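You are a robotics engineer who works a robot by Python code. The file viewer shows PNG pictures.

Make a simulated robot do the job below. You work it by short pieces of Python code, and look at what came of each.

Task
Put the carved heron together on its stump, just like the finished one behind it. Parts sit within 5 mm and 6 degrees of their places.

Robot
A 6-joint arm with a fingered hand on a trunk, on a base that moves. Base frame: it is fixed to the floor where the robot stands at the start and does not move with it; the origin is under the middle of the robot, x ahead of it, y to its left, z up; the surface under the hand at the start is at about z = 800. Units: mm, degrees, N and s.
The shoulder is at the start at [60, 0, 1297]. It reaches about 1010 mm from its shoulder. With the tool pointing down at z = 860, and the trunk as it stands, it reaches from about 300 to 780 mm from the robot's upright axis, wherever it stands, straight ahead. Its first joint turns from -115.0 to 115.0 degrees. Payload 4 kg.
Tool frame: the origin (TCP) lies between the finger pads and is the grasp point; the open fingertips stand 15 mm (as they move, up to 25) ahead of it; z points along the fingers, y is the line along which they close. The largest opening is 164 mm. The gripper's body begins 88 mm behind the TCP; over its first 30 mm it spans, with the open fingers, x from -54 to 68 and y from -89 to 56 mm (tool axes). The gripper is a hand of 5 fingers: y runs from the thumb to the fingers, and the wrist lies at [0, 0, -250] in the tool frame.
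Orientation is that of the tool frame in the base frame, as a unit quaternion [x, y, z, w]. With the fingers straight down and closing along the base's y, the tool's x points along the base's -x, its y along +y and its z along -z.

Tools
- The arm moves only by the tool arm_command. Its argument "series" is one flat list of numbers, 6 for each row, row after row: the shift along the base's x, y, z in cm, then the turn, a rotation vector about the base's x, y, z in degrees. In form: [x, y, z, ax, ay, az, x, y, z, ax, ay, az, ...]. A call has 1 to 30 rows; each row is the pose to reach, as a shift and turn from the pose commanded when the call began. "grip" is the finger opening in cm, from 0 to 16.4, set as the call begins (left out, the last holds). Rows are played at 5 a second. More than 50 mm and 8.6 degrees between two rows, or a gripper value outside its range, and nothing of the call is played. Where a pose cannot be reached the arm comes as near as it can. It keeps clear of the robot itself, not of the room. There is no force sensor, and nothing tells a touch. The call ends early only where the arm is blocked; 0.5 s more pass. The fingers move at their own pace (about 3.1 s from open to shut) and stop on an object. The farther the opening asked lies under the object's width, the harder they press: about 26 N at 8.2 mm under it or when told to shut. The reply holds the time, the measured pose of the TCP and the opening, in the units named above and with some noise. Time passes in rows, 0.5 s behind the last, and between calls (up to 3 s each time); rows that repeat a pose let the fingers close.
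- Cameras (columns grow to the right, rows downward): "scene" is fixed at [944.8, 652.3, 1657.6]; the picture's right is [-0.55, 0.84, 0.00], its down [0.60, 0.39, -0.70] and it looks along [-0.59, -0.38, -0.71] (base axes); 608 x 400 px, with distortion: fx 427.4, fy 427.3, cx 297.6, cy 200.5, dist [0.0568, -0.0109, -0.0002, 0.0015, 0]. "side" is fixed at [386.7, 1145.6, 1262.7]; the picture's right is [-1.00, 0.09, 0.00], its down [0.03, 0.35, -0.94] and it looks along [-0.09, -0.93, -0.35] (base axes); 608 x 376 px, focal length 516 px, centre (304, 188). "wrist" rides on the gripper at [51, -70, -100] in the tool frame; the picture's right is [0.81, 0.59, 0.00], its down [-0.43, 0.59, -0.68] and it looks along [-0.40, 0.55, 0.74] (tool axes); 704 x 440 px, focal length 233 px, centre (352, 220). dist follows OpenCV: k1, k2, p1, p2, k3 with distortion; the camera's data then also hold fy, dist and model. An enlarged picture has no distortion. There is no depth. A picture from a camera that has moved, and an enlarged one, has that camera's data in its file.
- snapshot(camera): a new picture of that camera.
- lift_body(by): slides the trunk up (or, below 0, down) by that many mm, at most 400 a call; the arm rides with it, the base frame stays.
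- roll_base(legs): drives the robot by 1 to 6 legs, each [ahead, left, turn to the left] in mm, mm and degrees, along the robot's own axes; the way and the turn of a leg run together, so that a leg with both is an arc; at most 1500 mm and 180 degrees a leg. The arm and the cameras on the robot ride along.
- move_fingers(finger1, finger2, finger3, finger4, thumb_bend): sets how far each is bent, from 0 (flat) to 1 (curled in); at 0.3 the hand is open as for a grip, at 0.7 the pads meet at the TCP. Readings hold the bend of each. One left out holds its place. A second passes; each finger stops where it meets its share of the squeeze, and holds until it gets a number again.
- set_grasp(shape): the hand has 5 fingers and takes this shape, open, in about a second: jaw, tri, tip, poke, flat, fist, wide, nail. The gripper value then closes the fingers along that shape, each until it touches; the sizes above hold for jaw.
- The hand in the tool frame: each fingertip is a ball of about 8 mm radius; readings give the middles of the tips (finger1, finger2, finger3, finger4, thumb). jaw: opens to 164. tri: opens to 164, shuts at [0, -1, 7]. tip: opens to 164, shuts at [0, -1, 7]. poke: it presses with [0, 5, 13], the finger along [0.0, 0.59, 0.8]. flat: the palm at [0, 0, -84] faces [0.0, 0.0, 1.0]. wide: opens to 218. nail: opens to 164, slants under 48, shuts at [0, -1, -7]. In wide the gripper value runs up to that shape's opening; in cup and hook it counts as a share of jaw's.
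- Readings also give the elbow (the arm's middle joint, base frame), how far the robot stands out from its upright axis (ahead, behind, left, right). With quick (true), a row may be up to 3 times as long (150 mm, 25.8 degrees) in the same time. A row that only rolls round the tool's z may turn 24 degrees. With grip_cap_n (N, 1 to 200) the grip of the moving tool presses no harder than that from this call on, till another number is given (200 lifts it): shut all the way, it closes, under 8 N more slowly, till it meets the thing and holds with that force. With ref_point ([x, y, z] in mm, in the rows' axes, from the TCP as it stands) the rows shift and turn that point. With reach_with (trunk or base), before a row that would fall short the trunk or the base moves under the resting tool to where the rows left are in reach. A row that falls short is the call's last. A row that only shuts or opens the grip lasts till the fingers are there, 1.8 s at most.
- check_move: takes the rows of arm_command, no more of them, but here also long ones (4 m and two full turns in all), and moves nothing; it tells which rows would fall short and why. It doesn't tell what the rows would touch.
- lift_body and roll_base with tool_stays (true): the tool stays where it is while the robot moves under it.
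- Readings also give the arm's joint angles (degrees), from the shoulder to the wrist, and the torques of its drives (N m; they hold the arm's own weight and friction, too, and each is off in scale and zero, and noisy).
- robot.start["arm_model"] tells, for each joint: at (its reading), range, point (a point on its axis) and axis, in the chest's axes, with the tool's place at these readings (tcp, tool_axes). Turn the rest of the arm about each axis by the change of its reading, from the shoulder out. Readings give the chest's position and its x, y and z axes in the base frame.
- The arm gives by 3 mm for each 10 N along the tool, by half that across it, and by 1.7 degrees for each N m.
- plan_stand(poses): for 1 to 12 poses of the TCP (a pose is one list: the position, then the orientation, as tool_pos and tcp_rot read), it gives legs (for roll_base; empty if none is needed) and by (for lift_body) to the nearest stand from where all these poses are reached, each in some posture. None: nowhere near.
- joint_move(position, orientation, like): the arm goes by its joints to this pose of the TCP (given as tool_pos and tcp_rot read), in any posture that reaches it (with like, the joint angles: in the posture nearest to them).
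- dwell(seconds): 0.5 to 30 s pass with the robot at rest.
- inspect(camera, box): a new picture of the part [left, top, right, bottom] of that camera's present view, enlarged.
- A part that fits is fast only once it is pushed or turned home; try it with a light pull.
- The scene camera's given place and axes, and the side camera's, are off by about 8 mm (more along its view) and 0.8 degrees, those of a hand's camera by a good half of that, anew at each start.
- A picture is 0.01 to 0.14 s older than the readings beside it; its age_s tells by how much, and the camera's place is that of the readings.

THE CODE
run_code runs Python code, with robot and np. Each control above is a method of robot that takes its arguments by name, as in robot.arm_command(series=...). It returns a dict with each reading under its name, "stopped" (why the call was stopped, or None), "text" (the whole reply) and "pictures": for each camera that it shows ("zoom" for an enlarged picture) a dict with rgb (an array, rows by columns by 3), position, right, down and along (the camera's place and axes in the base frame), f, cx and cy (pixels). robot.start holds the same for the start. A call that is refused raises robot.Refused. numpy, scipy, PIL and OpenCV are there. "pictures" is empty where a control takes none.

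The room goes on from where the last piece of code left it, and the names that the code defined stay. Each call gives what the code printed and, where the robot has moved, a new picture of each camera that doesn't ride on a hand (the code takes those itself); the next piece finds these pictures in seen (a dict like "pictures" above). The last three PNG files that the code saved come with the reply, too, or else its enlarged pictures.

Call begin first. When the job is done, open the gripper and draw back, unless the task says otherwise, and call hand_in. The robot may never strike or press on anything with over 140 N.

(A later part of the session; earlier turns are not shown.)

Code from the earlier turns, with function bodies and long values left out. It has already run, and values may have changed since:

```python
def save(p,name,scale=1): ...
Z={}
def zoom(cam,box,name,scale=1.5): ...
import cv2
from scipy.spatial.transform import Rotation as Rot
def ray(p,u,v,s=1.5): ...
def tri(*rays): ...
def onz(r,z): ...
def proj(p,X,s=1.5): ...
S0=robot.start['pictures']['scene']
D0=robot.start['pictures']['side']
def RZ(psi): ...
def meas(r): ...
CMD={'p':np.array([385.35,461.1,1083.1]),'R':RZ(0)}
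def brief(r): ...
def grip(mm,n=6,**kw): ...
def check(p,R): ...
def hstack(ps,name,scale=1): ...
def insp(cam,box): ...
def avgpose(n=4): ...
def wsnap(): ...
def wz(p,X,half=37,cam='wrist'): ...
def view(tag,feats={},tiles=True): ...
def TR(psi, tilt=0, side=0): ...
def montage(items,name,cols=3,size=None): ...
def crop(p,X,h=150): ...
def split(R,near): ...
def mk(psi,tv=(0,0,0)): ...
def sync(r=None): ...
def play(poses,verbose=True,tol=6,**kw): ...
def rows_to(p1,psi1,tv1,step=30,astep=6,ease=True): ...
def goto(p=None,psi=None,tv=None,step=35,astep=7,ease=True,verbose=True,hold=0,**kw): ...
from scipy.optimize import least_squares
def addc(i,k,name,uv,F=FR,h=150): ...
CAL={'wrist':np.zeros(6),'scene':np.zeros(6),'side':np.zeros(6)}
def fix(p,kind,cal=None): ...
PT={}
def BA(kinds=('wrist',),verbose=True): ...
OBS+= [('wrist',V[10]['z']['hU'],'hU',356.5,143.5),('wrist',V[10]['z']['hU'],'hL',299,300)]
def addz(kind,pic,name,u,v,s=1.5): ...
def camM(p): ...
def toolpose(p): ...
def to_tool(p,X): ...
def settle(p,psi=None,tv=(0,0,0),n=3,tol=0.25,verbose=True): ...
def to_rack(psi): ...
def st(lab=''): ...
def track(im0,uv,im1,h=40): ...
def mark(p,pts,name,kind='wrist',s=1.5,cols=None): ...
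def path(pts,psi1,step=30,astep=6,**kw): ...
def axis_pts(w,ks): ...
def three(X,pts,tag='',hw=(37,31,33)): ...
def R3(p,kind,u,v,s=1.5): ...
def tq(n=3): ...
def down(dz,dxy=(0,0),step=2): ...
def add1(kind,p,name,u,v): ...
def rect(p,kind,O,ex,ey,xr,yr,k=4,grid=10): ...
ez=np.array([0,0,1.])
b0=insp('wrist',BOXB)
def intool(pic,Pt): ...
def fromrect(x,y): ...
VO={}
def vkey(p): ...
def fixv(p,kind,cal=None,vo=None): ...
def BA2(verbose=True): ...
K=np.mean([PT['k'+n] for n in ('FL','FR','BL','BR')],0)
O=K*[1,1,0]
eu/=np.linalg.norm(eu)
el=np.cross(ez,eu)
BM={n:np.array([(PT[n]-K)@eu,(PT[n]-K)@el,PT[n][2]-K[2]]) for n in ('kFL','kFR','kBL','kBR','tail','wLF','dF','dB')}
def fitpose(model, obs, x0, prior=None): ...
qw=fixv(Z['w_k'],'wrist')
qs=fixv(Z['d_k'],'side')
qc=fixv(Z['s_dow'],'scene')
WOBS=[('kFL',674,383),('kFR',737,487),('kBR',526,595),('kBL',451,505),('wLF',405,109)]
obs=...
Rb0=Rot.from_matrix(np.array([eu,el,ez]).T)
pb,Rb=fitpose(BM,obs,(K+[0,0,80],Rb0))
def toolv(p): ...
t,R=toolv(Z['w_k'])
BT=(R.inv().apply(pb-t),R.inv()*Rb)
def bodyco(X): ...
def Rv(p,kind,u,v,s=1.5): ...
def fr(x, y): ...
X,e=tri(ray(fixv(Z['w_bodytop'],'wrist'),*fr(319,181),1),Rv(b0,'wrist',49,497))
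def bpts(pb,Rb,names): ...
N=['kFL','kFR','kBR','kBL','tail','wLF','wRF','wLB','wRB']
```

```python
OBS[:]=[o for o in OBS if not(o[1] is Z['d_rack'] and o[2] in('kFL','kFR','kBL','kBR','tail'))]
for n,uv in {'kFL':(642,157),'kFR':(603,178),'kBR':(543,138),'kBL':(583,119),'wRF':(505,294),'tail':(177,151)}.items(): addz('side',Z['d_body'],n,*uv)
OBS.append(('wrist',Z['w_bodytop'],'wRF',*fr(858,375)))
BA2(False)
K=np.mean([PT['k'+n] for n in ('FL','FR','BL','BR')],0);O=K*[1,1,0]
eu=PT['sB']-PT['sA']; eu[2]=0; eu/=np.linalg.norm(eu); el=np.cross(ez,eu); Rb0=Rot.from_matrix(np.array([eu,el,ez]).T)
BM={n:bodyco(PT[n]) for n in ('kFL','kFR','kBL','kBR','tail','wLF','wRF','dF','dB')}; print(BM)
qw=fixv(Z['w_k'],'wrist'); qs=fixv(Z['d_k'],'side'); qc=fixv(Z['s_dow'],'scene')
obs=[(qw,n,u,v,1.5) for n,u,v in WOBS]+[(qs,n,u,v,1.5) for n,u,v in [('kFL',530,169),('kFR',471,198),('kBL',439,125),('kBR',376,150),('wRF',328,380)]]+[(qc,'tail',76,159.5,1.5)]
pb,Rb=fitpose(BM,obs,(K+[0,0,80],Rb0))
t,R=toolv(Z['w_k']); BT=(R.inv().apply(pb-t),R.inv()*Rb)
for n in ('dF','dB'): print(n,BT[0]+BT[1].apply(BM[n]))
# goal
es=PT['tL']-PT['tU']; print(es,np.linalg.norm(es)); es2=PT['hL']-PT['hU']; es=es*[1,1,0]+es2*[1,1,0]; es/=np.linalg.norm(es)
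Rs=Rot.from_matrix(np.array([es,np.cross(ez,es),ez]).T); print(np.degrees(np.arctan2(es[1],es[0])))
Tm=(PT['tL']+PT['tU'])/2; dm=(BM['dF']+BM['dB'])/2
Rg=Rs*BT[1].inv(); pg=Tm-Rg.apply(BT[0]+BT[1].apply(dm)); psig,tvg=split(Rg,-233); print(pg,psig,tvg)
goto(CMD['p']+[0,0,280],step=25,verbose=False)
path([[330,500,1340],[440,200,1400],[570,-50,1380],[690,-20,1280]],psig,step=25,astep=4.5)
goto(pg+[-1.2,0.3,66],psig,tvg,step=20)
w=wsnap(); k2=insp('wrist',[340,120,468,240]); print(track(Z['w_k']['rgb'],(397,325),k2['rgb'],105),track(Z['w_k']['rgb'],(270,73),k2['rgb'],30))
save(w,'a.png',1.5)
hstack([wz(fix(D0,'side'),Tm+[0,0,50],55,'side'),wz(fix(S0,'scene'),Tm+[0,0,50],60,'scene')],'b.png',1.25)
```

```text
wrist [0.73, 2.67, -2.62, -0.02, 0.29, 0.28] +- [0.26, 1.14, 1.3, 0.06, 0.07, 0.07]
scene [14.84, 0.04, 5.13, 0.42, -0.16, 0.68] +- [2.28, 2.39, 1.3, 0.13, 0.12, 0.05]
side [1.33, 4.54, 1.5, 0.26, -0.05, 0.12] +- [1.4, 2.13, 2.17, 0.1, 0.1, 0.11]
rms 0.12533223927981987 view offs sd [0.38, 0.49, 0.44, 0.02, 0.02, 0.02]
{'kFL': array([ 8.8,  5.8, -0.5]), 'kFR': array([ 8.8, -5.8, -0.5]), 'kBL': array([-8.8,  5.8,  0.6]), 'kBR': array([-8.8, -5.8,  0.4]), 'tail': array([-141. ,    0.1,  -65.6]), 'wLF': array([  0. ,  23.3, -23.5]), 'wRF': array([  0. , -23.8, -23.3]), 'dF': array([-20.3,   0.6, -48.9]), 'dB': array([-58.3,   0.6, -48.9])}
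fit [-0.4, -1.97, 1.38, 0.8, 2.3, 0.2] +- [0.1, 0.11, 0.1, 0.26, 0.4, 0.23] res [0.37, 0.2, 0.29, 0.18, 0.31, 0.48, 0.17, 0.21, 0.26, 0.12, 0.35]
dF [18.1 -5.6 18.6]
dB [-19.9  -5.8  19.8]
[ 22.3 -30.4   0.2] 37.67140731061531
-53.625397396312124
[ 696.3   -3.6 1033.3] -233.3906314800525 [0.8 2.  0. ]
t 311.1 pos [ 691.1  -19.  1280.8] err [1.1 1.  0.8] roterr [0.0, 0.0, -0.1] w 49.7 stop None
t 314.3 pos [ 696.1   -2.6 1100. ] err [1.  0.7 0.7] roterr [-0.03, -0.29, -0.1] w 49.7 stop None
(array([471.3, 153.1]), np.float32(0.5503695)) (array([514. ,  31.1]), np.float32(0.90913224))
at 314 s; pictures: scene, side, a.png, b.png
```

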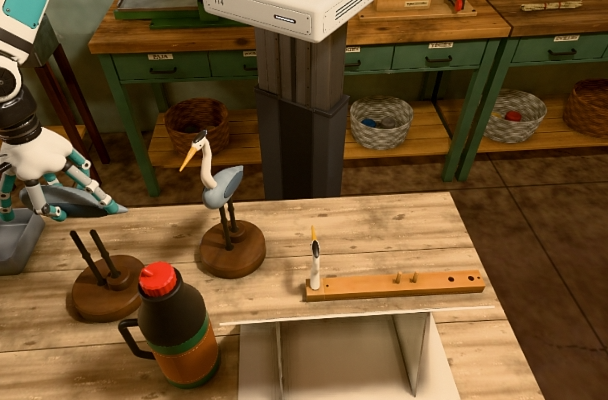

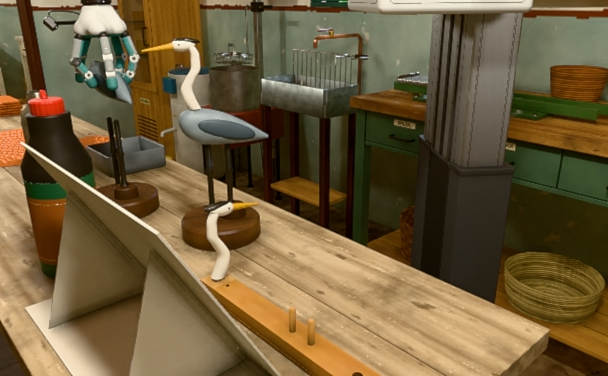

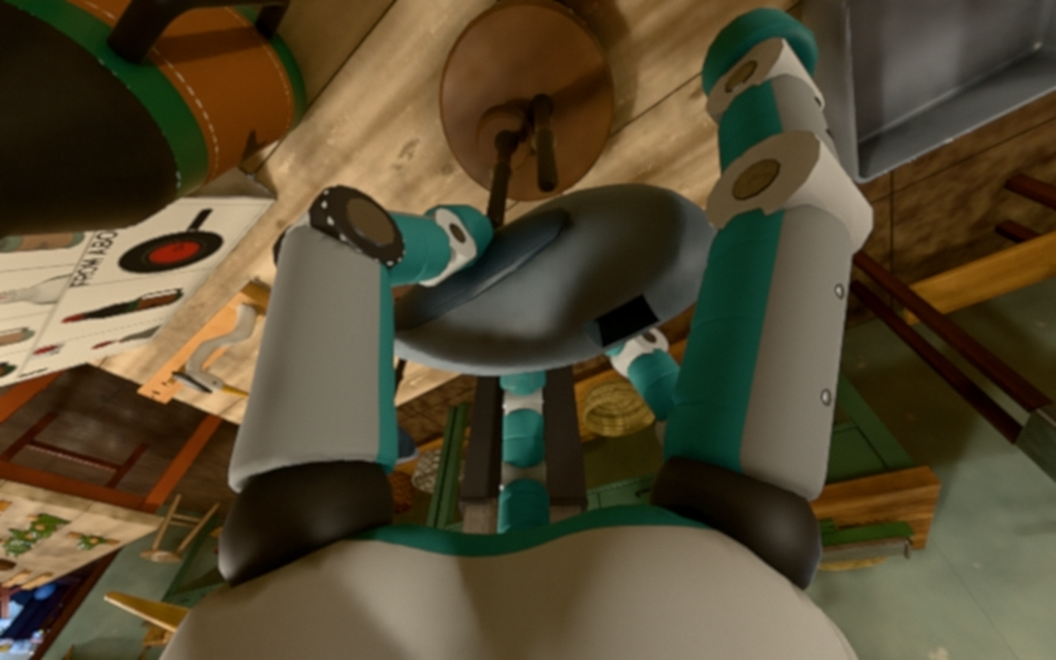

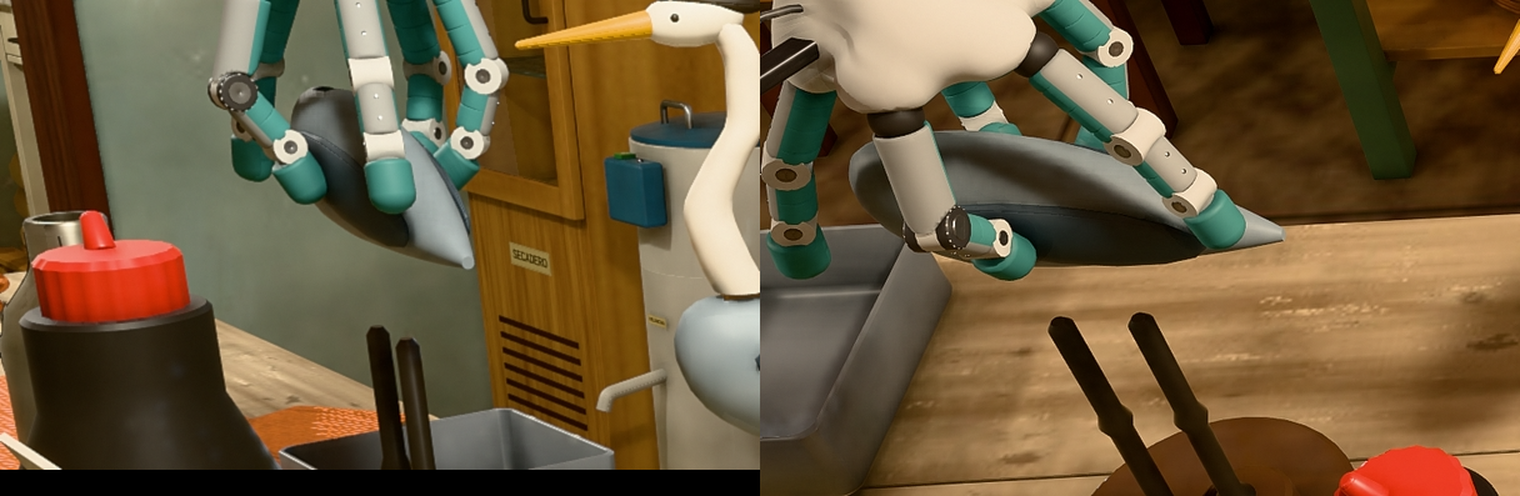

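```python
def bodynow(pic): t,R=toolv(pic); return t+R.apply(BT[0]),R*BT[1]
def gam(im,g=0.6): return (255*(im/255.)**g).astype(np.uint8)
def gp(p,g=0.6): q=dict(p); q['rgb']=gam(p['rgb'],g); return q
k2=insp('wrist',[320,110,468,240]); pb,Rb=bodynow(k2); N=['kFL','kFR','kBR','kBL','tail','wLF']
zs=wz(fix(D0,'side'),pb+Rb.apply([-70,0,-50]),33,'side'); zc=wz(fix(S0,'scene'),pb+Rb.apply([-80,0,-60]),45,'scene')
mark(gp(k2),bpts(pb,Rb,N)+[PT['tL'],PT['tU']],'a.png');mark(zs,bpts(pb,Rb,N)+[PT['tL'],PT['tU']],'b.png','side');mark(zc,bpts(pb,Rb,N)+[PT['tL'],PT['tU']],'c.png','scene');
```

```text
at 314 s; pictures: a.png, b.png, c.png
```

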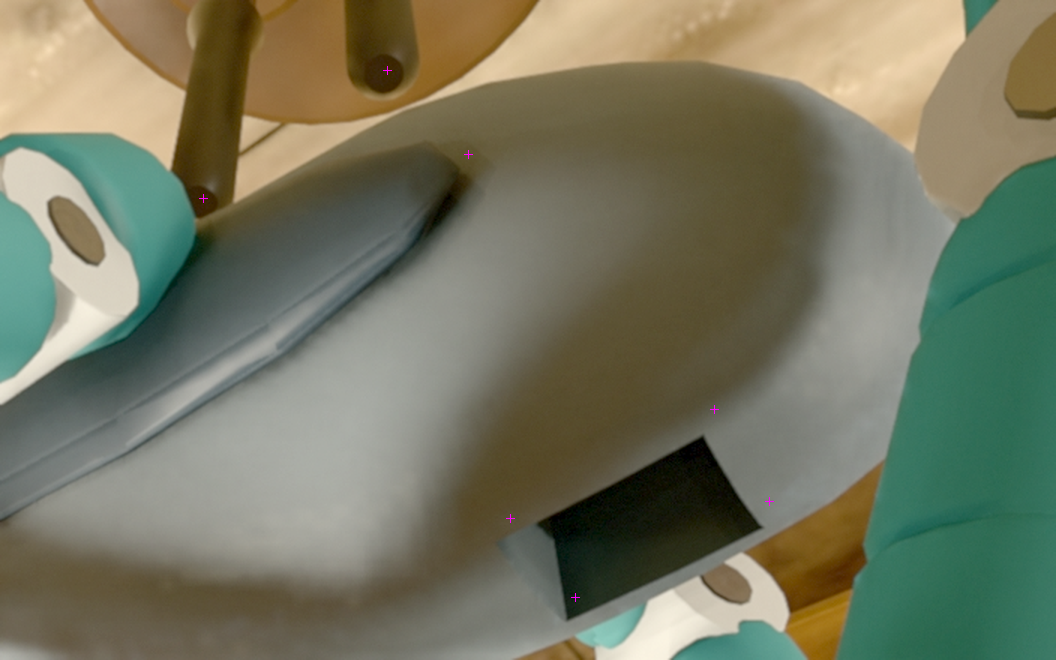

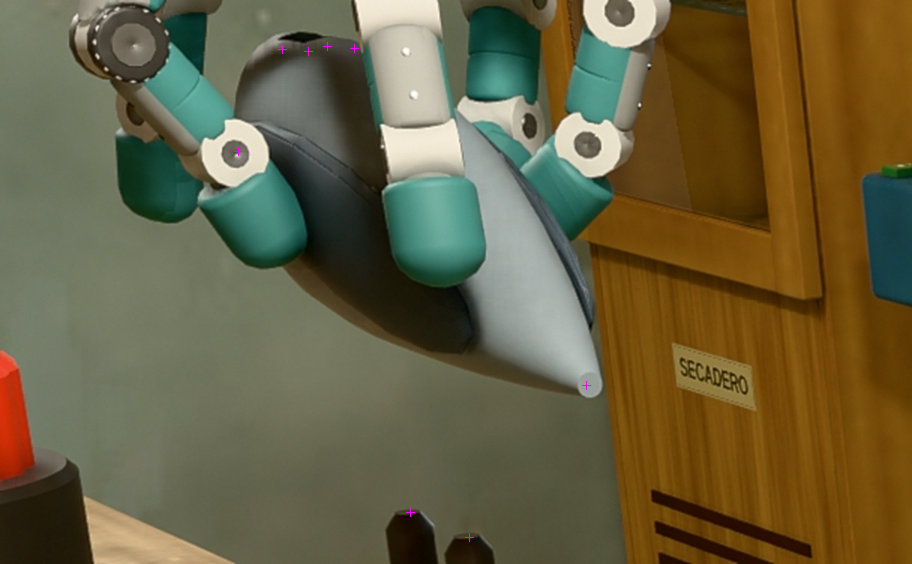

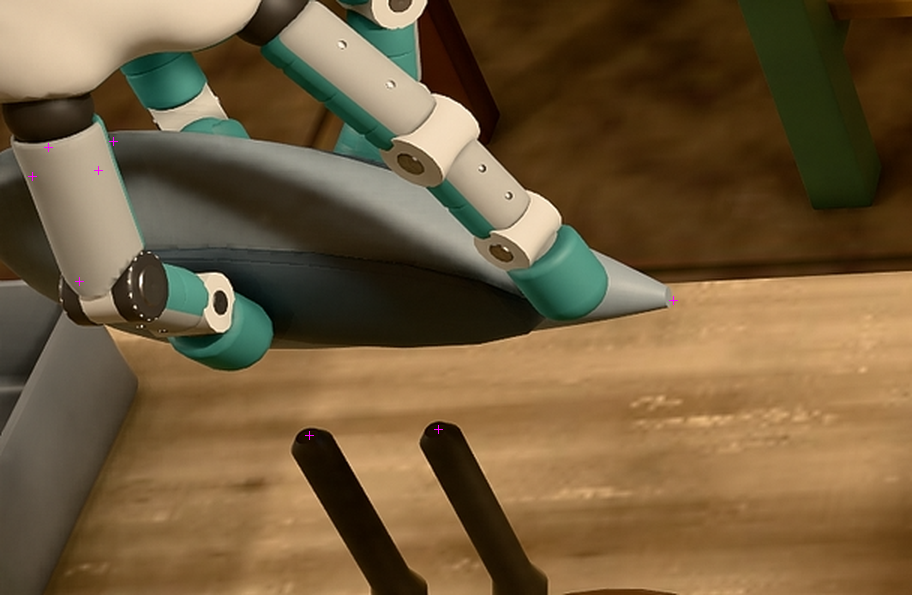

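```python
def fitview(pic,pts,s=1.5):
    q=fix(pic,'wrist')
    def res(o):
        out=[]
        for X,u,v in pts:
            Y=X-o; d=(Y-q['position'])@q['along']; out+=list((proj(q,Y,s)-[u+.5,v+.5])/s*d/q['f']/0.2)
        return np.r_[out,o/0.6]
    o=least_squares(res,np.zeros(3)).x; VO[vkey(pic)]=np.r_[o,0,0,0]; print('view off',o.round(2).tolist())
fitview(k2,[(PT['tL'],383,73),(PT['tU'],202,201)])
qw=fixv(k2,'wrist');qs=fix(zs,'side');qc=fix(zc,'scene')
obs=[(qw,n,u,v,1.5) for n,u,v in [('kFL',703,436),('kFR',762,527),('kBR',567,619),('kBL',499,545),('wLF',459,171)]]+[(qs,n,u,v,1.5) for n,u,v in [('tail',589,385),('kFL',278,35),('kFR',304,32),('kBL',295,43),('kBR',323,38)]]+[(qc,'tail',668,297,1.5)]
pb,Rb=fitpose(BM,obs,(pb,Rs))
def report(pb,Rb):
    print('roll,pitch,yaw',(Rs.inv()*Rb).as_rotvec(degrees=True).round(2).tolist())
    for n,m in (('dF','tL'),('dB','tU')):
        print(n,'mouth-leg (along,left,z)',Rs.inv().apply(pb+Rb.apply(BM[n]+[0,0,-20])-PT[m]))
report(pb,Rb)
t,R=toolv(k2); BT2=(R.inv().apply(pb-t),R.inv()*Rb); print((BT[1].inv()*BT2[1]).as_rotvec(degrees=True),[BT2[0]+BT2[1].apply(BM[n]) for n in ('dF','dB')])
r=robot.dwell(seconds=5); k3=insp('wrist',[320,110,468,240]); print(track(k2['rgb'],(440,350),k3['rgb'],80),track(k2['rgb'],(300,116),k3['rgb'],30), r['fingertips'])
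```

```text
view off [0.51, -0.34, 0.04]
fit [2.44, 1.97, 3.84, -3.78, 2.04, 0.02] +- [0.09, 0.11, 0.1, 0.33, 0.43, 0.26] res [1.27, 0.46, 0.82, 1.7, 1.39, 0.19, 2.61, 2.43, 1.08, 4.38, 0.17]
roll,pitch,yaw [-3.88, -1.84, 0.02]
dF mouth-leg (along,left,z) [ 1.2 -0.8 50.3]
dB mouth-leg (along,left,z) [ 0.8 -0.9 49.2]
[-3.9 -1.8  0.1] [array([18.8, -5. , 15.3]), array([-19.1,  -5.2,  17.7])]
(array([440.3, 350.9]), np.float32(0.9981619)) (array([300.1, 117.2]), np.float32(0.9967895)) [[87.8, -27.9, 4.9], [19.0, 25.2, 5.2], [-19.1, 25.6, 6.0], [-89.2, -29.0, 4.5], [0.2, -32.8, 6.2]]
at 319 s; pictures: scene, side, 523_zoom.png
```

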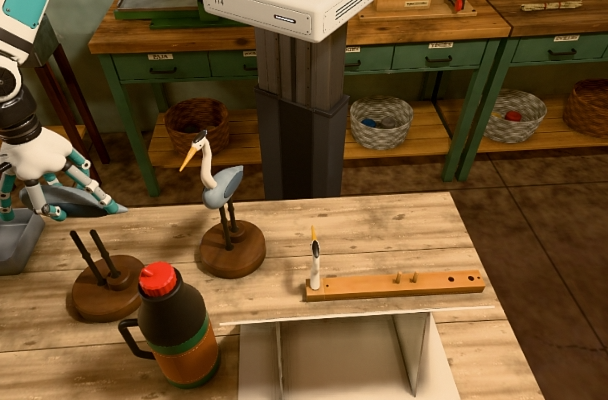

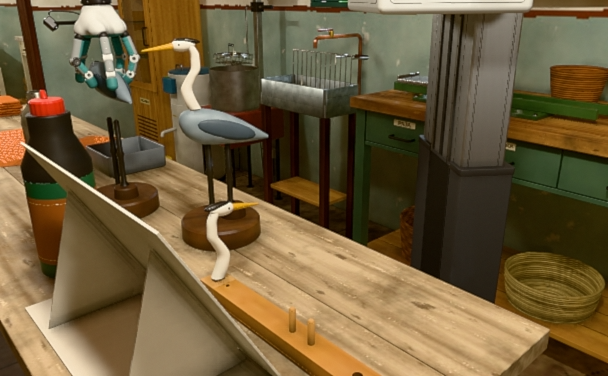

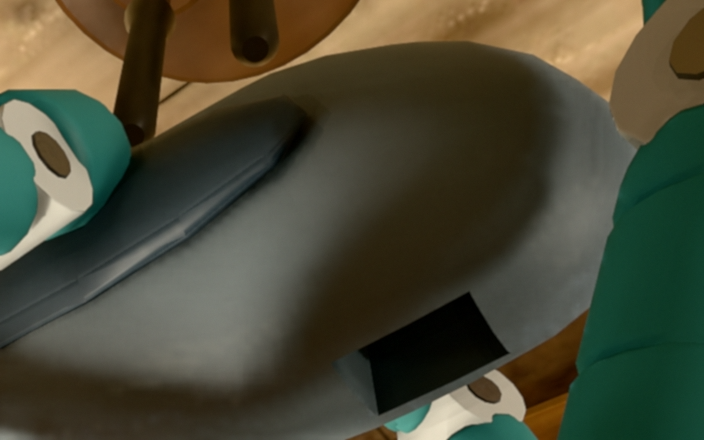

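```python
obs=[(qw,n,u,v,1.5) for n,u,v in [('kFL',703,436),('kFR',762,527),('kBR',567,619),('kBL',499,545),('wLF',459,171)]]+[(qs,n,u,v,1.5) for n,u,v in [('tail',589,385)]]+[(qc,'tail',668,297,1.5)]
pb,Rb=fitpose(BM,obs,(pb,Rs)); report(pb,Rb)
im=mark(gp(zs,0.7),bpts(pb,Rb,N),None,'side',6)
save(im[0:500,850:1650],'a.png')
```

```text
fit [-1.69, -0.96, -0.45, -1.29, -0.96, 1.02] +- [0.27, 0.18, 0.32, 0.45, 0.53, 0.32] res [0.2, 0.32, 0.28, 0.18, 0.26, 0.07, 0.32]
roll,pitch,yaw [0.01, -1.6, 1.02]
dF mouth-leg (along,left,z) [ 0.6  1.7 49.8]
dB mouth-leg (along,left,z) [ 0.3  0.9 48.9]
at 319 s; pictures: a.png
```

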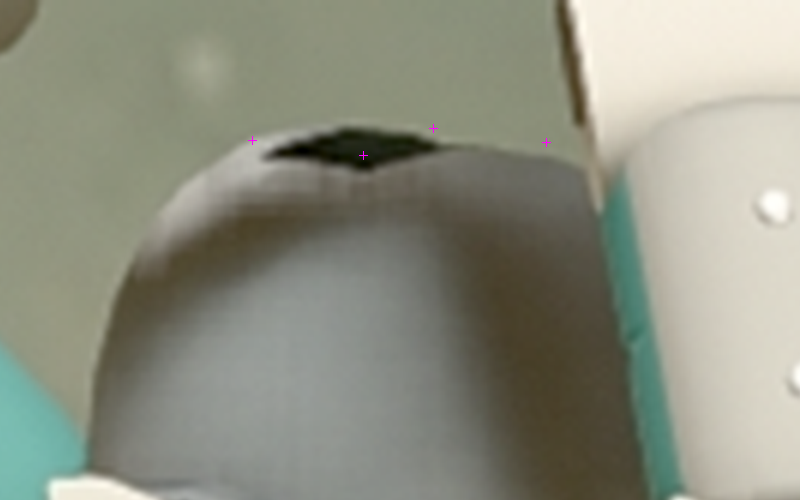

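```python
obs+=[(qs,n,850+u,v,6) for n,u,v in [('kFL',260,158),('kBL',365,170),('kFR',442,146)]]
pb,Rb=fitpose(BM,obs,(pb,Rs)); report(pb,Rb)
t,R=toolv(k2); BT=(R.inv().apply(pb-t),R.inv()*Rb)
def correct(pb,Rb,t,dz,gain=1.0):
    # turn the body level about the holes' mouths and put those over the leg tops
    m=pb+Rb.apply(dm+[0,0,-20]); dR=Rs*Rb.inv()
    tn=np.array([Tm[0],Tm[1],m[2]+dz])+dR.apply(t-m)
    psi,tv=split(dR*CMD['R'],CMD['psi']); print('shift',tn-t,psi,tv)
    return CMD['p']+(tn-t),psi,tv
p_,psi_,tv_=correct(pb,Rb,t,-42)
goto(p_,psi_,tv_,step=10,hold=2)
def look():
    global k2,zs,zc,pb,Rb
    k2=insp('wrist',[320,110,468,240]); pb,Rb=bodynow(k2)
    zs=wz(fix(D0,'side'),pb+Rb.apply([-70,0,-50]),33,'side'); zc=wz(fix(S0,'scene'),pb+Rb.apply([-70,0,-60]),45,'scene')
    P=bpts(pb,Rb,N)+[PT['tL'],PT['tU']]
    mark(gp(k2),P,'a.png');mark(gp(zs,.8),P,'b.png','side');mark(gp(zc,.8),P,'c.png','scene'); report(pb,Rb)
look()
```

```text
fit [-0.36, -0.21, -0.76, -1.04, -0.69, 0.71] +- [0.1, 0.11, 0.11, 0.35, 0.46, 0.27] res [0.32, 0.29, 0.02, 0.36, 0.22, 0.07, 0.73, 0.31, 0.41, 0.37]
roll,pitch,yaw [-0.06, -1.24, 0.71]
dF mouth-leg (along,left,z) [ 0.2  1.3 49.1]
dB mouth-leg (along,left,z) [-0.2  0.7 48.5]
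shift [ -0.4  -1.2 -42. ] -234.09075853572358 [1.8 2.7 0. ]
t 321.3 pos [ 695.9   -3.7 1057.7] err [1.3 0.9 0.5] roterr [-0.36, -0.06, 0.2] w 49.8 stop None
roll,pitch,yaw [-0.28, -0.18, 0.24]
dF mouth-leg (along,left,z) [ 0.3 -2.4  5.2]
dB mouth-leg (along,left,z) [-0.1 -2.6  5.2]
at 321 s; pictures: scene, side, a.png, b.png, c.png
```

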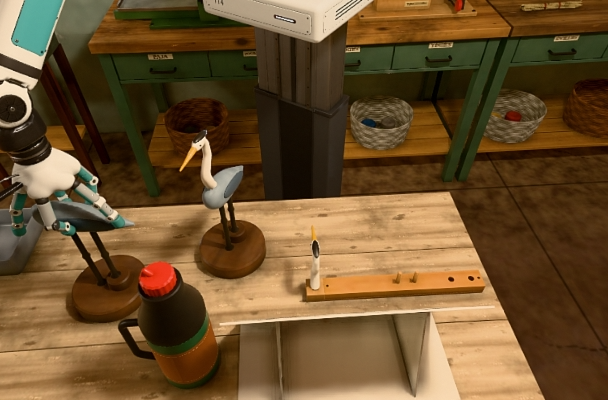

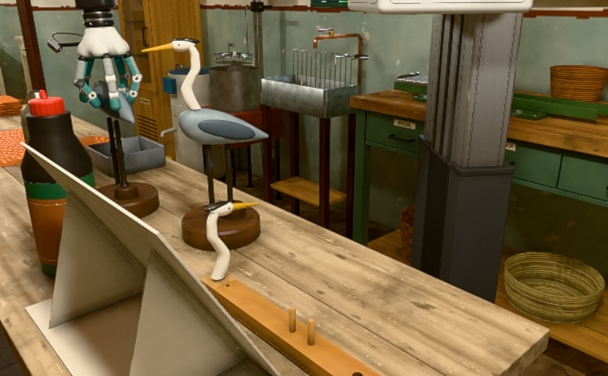

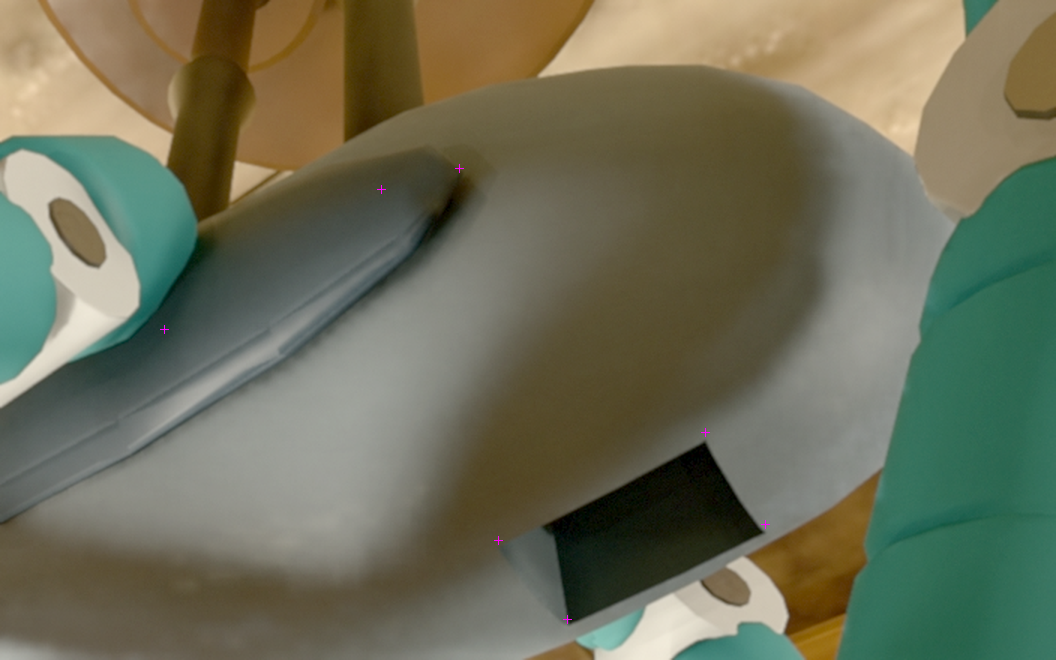

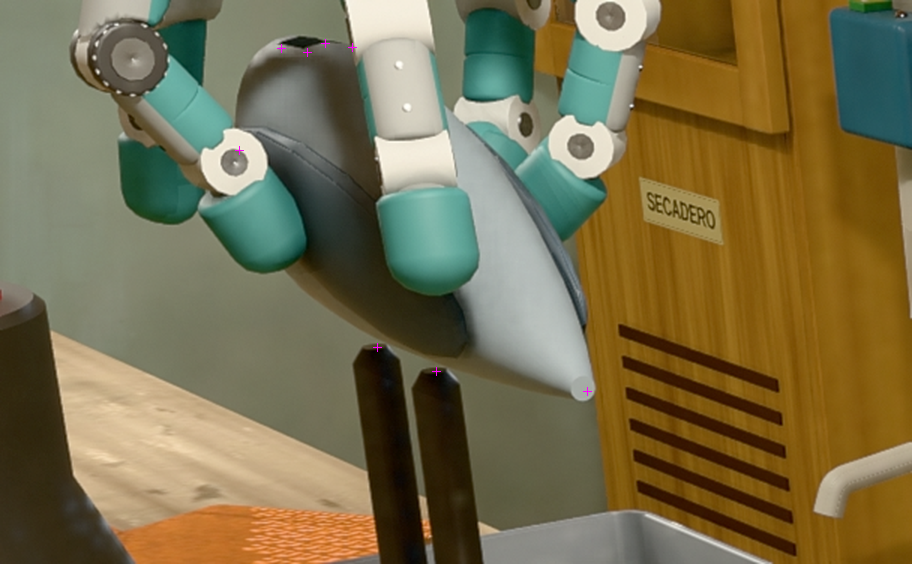

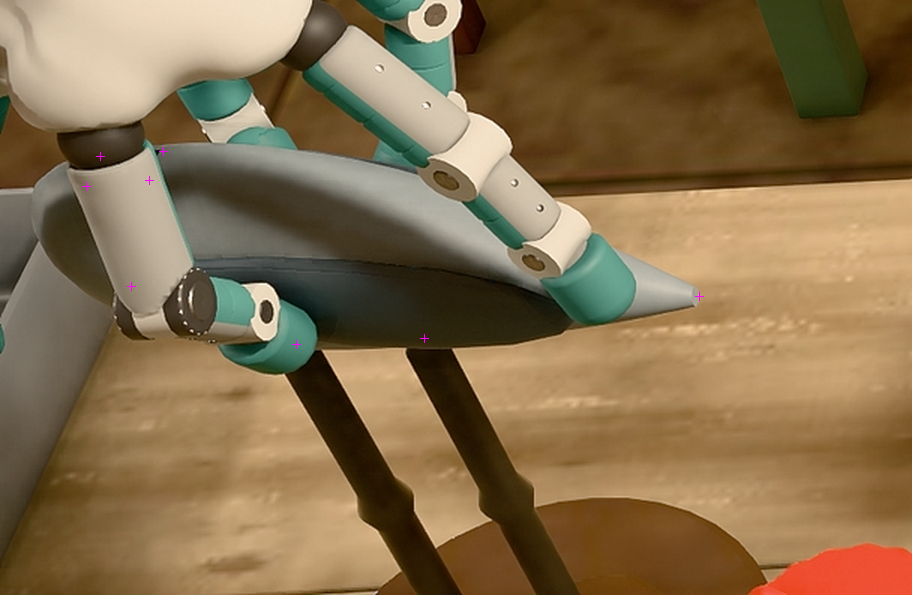

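```python
def fitpose2(model,wpic,wobs,fobs,x0,sw=0.7):
    p0,Rb=x0; q0=fix(wpic,'wrist')
    def res(x):
        R=Rot.from_rotvec(x[3:6],degrees=True)*Rb; out=[]
        for q,n,u,v,s,w in [(q0,n,u,v,1.5,1) for n,u,v in wobs]+[(*o,0) for o in fobs]:
            X=p0+x[:3]+R.apply(model[n])-w*x[6:]; d=(X-q['position'])@q['along']; out+=list((proj(q,X,s)-[u+.5,v+.5])/s*d/q['f'])
        return np.r_[out,x/np.array([20,20,20,10,10,10,sw,sw,sw])*0.3]
    s=least_squares(res,np.zeros(9)); sd=0.3*np.sqrt(np.diag(np.linalg.inv(s.jac.T@s.jac)))
    print('fit',s.x.round(2).tolist(),'+-',sd.round(2).tolist(),'res',np.hypot(*s.fun[:-9].reshape(-1,2).T).round(2).tolist())
    VO[vkey(wpic)]=np.r_[s.x[6:],0,0,0]
    return p0+s.x[:3],Rot.from_rotvec(s.x[3:6],degrees=True)*Rb
qs=fix(zs,'side');qc=fix(zc,'scene')
pb,Rb=fitpose2(BM,k2,[('kFL',705,441),('kFR',764,532),('kBR',569,624),('kBL',500,549),('wLF',460,174)],[(qs,'tail',582.5,388.5,1.5),(qs,'kFL',280,45,1.5),(qs,'kBL',305,49,1.5),(qs,'kFR',324,42,1.5),(qc,'tail',694.5,296.5,1.5)],(pb,Rb))
report(pb,Rb)
print('side: leg tops',proj(qs,PT['tL']),proj(qs,PT['tU']))
im=mark(gp(zs,0.7),bpts(pb,Rb,N)+[PT['tL'],PT['tU']]+[pb+Rb.apply(BM[n]+[0,0,-20]) for n in ('dF','dB')],None,'side',4)
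save(im[:1150,600:1700],'a.png')
```

```text
fit [0.48, -0.62, 0.51, 0.32, -0.27, -0.11, 0.75, -0.56, -0.02] +- [0.17, 0.33, 0.18, 0.43, 0.57, 0.33, 0.39, 0.35, 0.43] res [0.18, 0.17, 0.14, 0.1, 0.1, 0.03, 0.17, 0.19, 0.2, 0.17]
roll,pitch,yaw [0.13, -0.08, 0.14]
dF mouth-leg (along,left,z) [ 0.9 -1.8  5.7]
dB mouth-leg (along,left,z) [ 0.6 -2.   5.8]
side: leg tops [377.1 347.1] [436.6 371.6]
at 321 s; pictures: a.png
```

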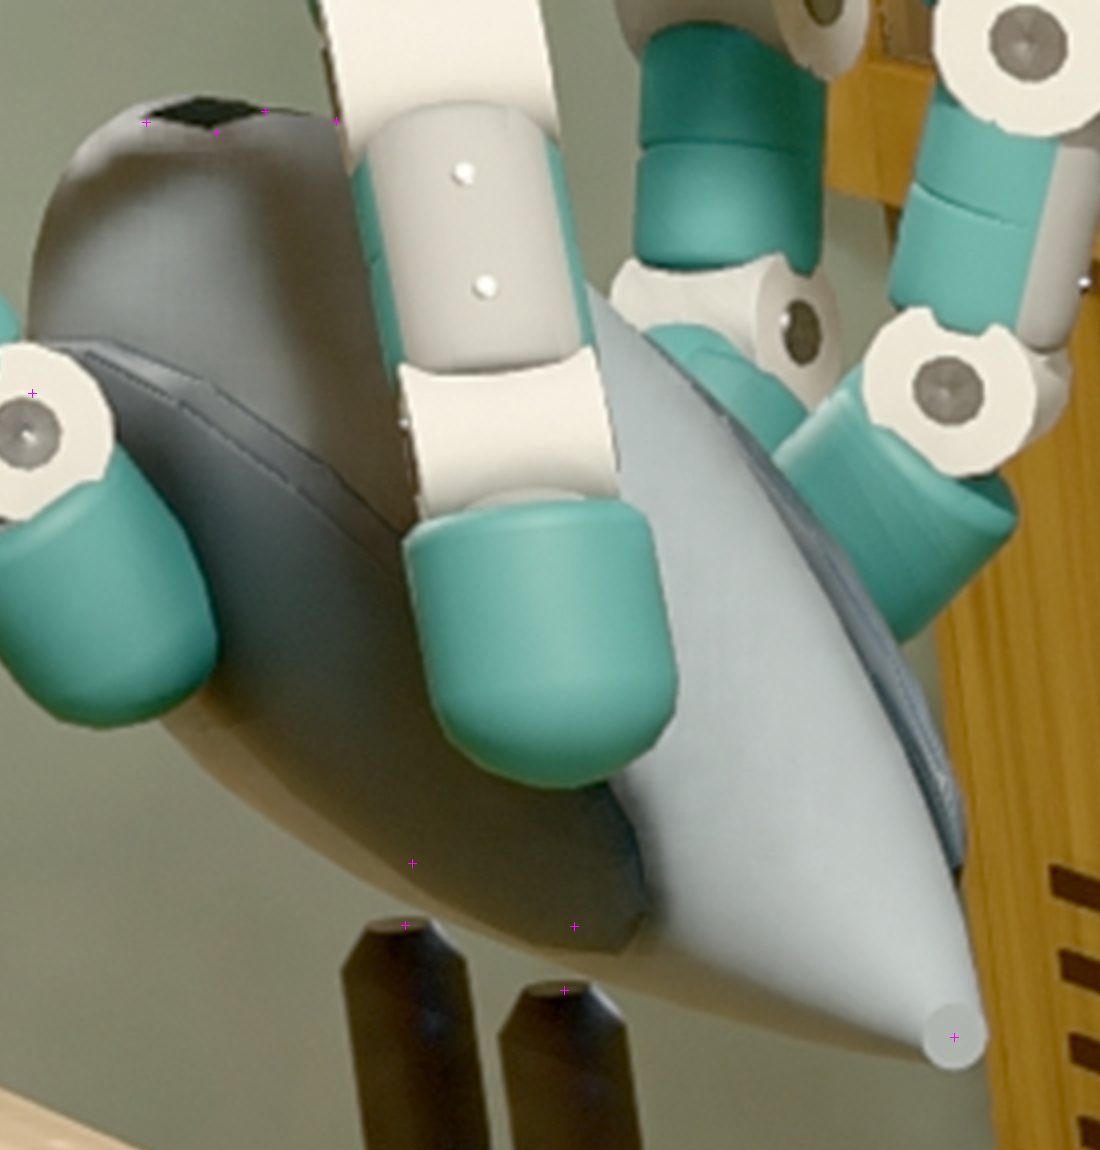

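```python
tail0=pb+Rb.apply(BM['tail']); pb0,Rb_0=pb.copy(),Rb
def boxof(z,full):
    s=z['f']/full['f']; H,W=z['rgb'].shape[:2]; l=full['cx']-z['cx']/s; t=full['cy']-z['cy']/s; return [l,t,l+W/s,t+H/s]
zs0,zc0=zs,zc
def tailnow():
    a=wz(fix(D0,'side'),tail0,31,'side'); b=wz(fix(S0,'scene'),tail0,33,'scene'); return a,b
ta0,tb0=tailnow(); ua=proj(fix(ta0,'side'),tail0,1); ub=proj(fix(tb0,'scene'),tail0,1)
def tailtrack():
    a,b=tailnow(); pa,ca=track(ta0['rgb'],ua,a['rgb'],16); pb_,cb=track(tb0['rgb'],ub-[8,0],b['rgb'],14); pb_=pb_+[8,0]
    X,e=tri(ray(fix(a,'side'),*pa,1),ray(fix(b,'scene'),*pb_,1)); d=Rs.inv().apply(X-tail0); print('tail moved (along,left,up)',d,'match',round(float(ca),2),round(float(cb),2),e); return d
goto(CMD['p']+Rs.apply([-0.7,2.1,-2]),hold=2); d=tailtrack()
```

```text
t 322.0 pos [ 698.1   -2.6 1055.1] err [ 2.2  0.1 -0.1] roterr [-0.36, -0.06, 0.2] w 49.8 stop None
tail moved (along,left,up) [ 0.   2.5 -1.6] match 0.99 0.98 [0. 0.]
at 322 s; pictures: scene, side, 531_zoom.png, 533_zoom.png, 534_zoom.png
```

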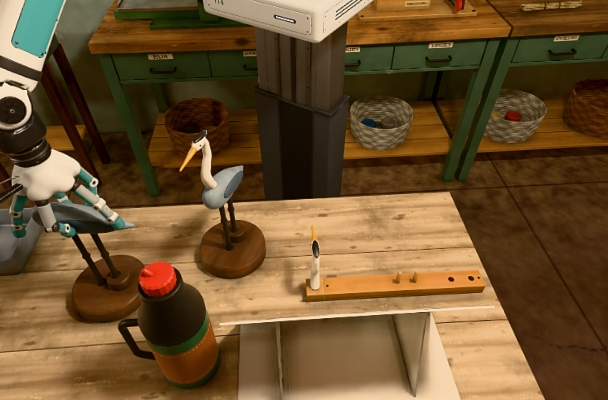

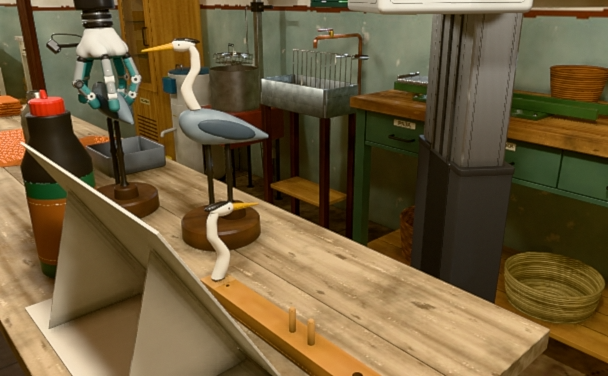

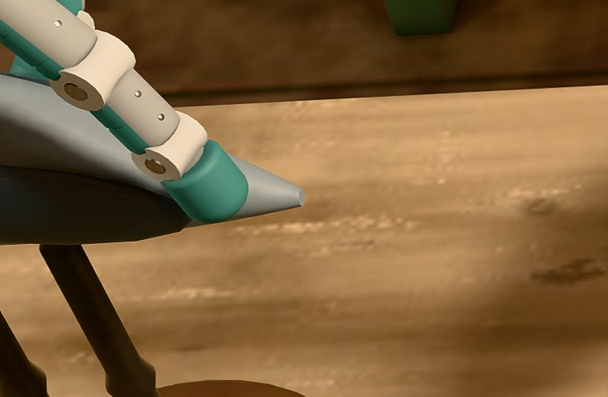

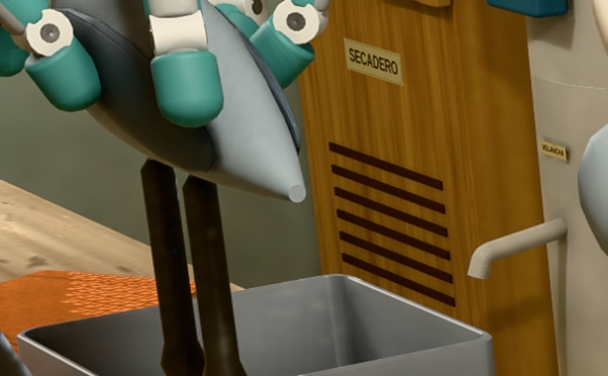

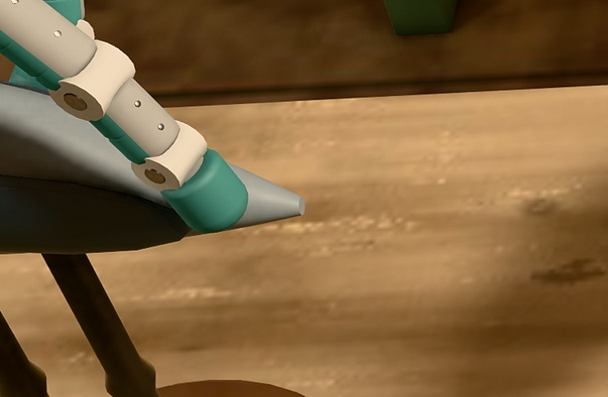

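```python
c=Rs.apply([-0.6,-0.2,0])
for i in range(3):
    r=down(4,c[:2] if i==0 else (0,0),step=1.5); d=tailtrack()
    if (meas(r)[0]-CMD['p'])[2]>2.5: break
look()
```

```text
cmd z 1051.2 pos [ 696.4   -2.3 1051.4] err [1.  0.1 0.2] tq [0.08, -29.04, -0.94, -10.2, 0.33, -0.23, -0.55] w 49.8 tipz [4.9, 5.2, 6.0, 4.5, 6.2]
tail moved (along,left,up) [-8.9  0.3 -0.7] match 0.99 0.89 [6.5 6.5]
cmd z 1047.2 pos [ 698.2   -3.8 1046.4] err [ 2.8 -1.4 -0.8] tq [0.58, -29.66, -1.97, -11.02, 0.37, -0.29, -0.63] w 49.8 tipz [4.9, 5.2, 6.0, 4.5, 6.2]
tail moved (along,left,up) [-7.7 -0.8 -3.4] match 0.99 0.89 [7.7 7.7]
cmd z 1043.2 pos [ 696.8   -1.9 1044.3] err [1.4 0.5 1.1] tq [-0.3, -28.89, -1.75, -10.14, 0.4, -0.24, -0.54] w 49.8 tipz [4.9, 5.2, 6.0, 4.5, 6.2]
tail moved (along,left,up) [-6.1 -2.7 -7.1] match 0.99 0.89 [8.8 8.8]
roll,pitch,yaw [-0.16, -0.23, 0.19]
dF mouth-leg (along,left,z) [-1.3  1.2 -8.1]
dB mouth-leg (along,left,z) [-1.6  1.  -8.1]
at 325 s; pictures: scene, side, a.png, b.png, c.png
```

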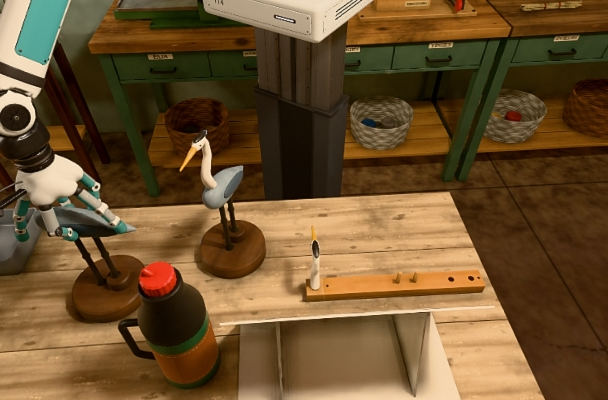

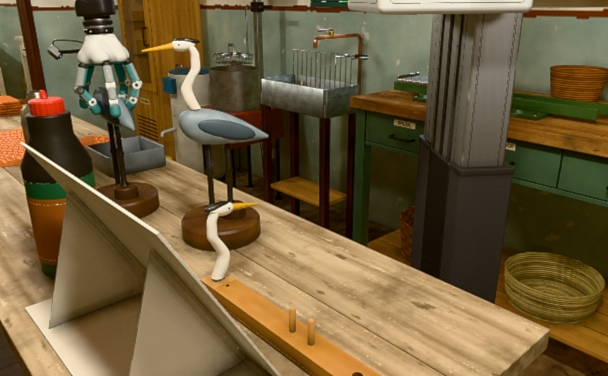

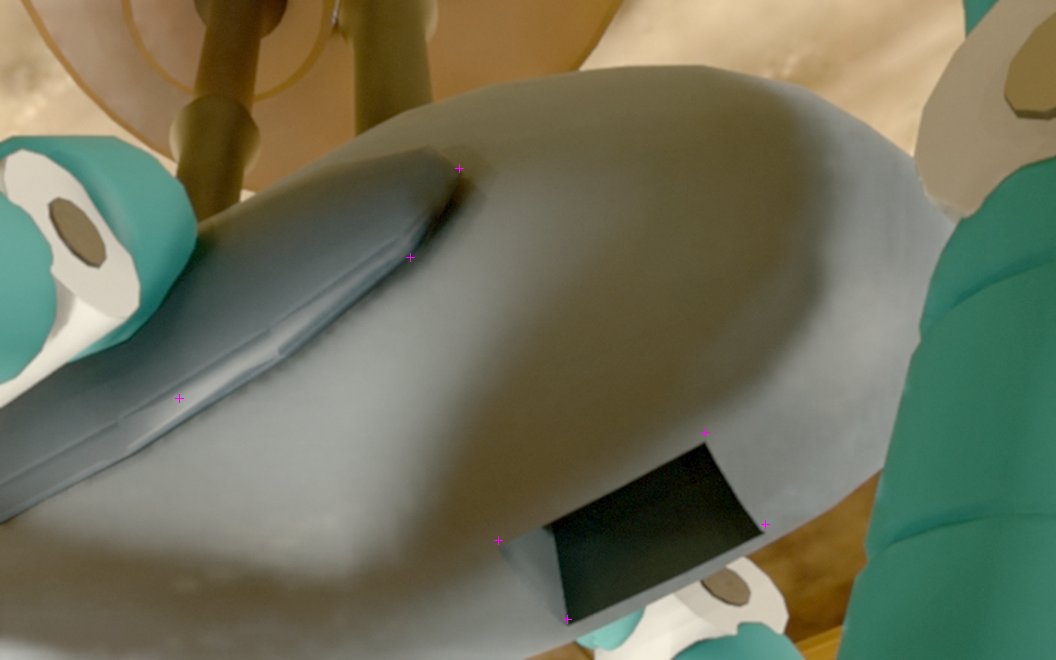

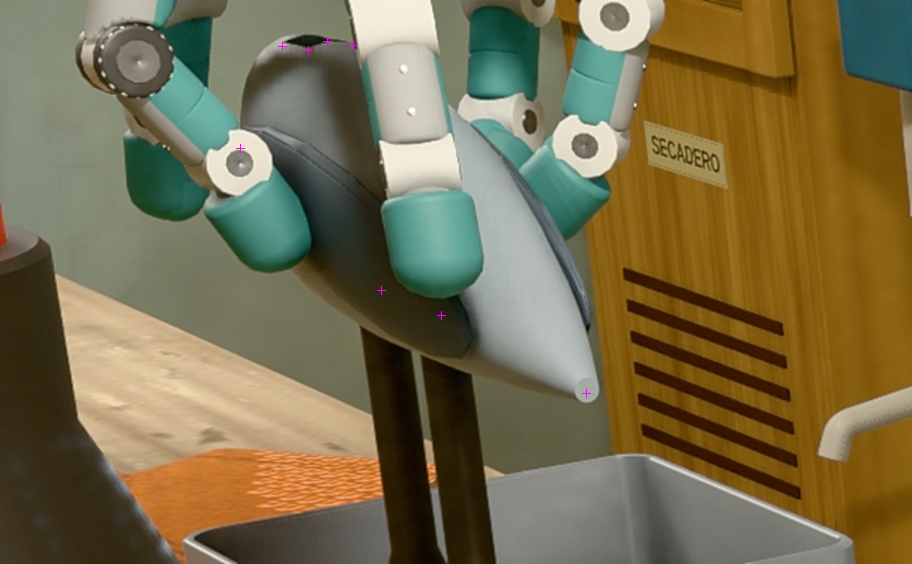

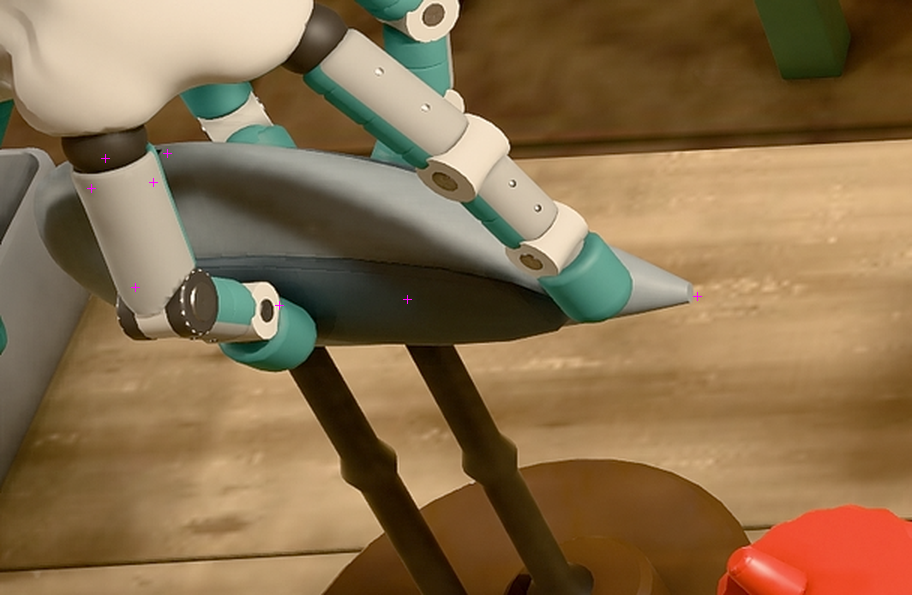

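```python
for dz in (4,4,3,2,2):
    r=down(dz,step=1.5)
    if (meas(r)[0]-CMD['p'])[2]>3 or r['joint torques'][1]>-24: break
look()
```

```text
cmd z 1039.2 pos [ 696.4   -3.5 1040.7] err [ 1.  -1.1  1.5] tq [-0.32, -30.33, -2.13, -10.73, 0.38, -0.25, -0.59] w 49.8 tipz [4.9, 5.8, 6.0, 4.5, 6.2]
cmd z 1035.2 pos [ 698.3   -2.7 1035.5] err [ 2.9 -0.3  0.3] tq [-0.57, -29.44, -1.98, -11.35, 0.18, -0.07, -0.55] w 49.8 tipz [4.9, 5.8, 6.0, 4.5, 6.2]
cmd z 1032.2 pos [ 695.2   -2.9 1032.3] err [-0.2 -0.5  0.1] tq [-0.24, -29.16, -2.32, -11.67, 0.31, -0.34, -0.38] w 49.8 tipz [4.9, 5.8, 6.0, 4.5, 6.2]
cmd z 1030.2 pos [ 696.5   -1.5 1031.9] err [1.1 0.9 1.7] tq [0.61, -28.2, -2.32, -9.16, 0.42, -0.28, -0.68] w 50.0 tipz [4.9, 5.5, 6.0, 4.5, 6.2]
cmd z 1028.2 pos [ 696.5   -1.7 1031.5] err [1.1 0.7 3.3] tq [-0.04, -24.55, -1.57, -8.29, 0.28, -0.38, -0.65] w 49.9 tipz [4.9, 5.9, 6.0, 4.5, 6.2]
roll,pitch,yaw [-0.13, -0.2, 0.23]
dF mouth-leg (along,left,z) [ -0.6   0.3 -20.4]
dB mouth-leg (along,left,z) [ -0.9   0.1 -20.4]
at 329 s; pictures: scene, side, a.png, b.png, c.png
```

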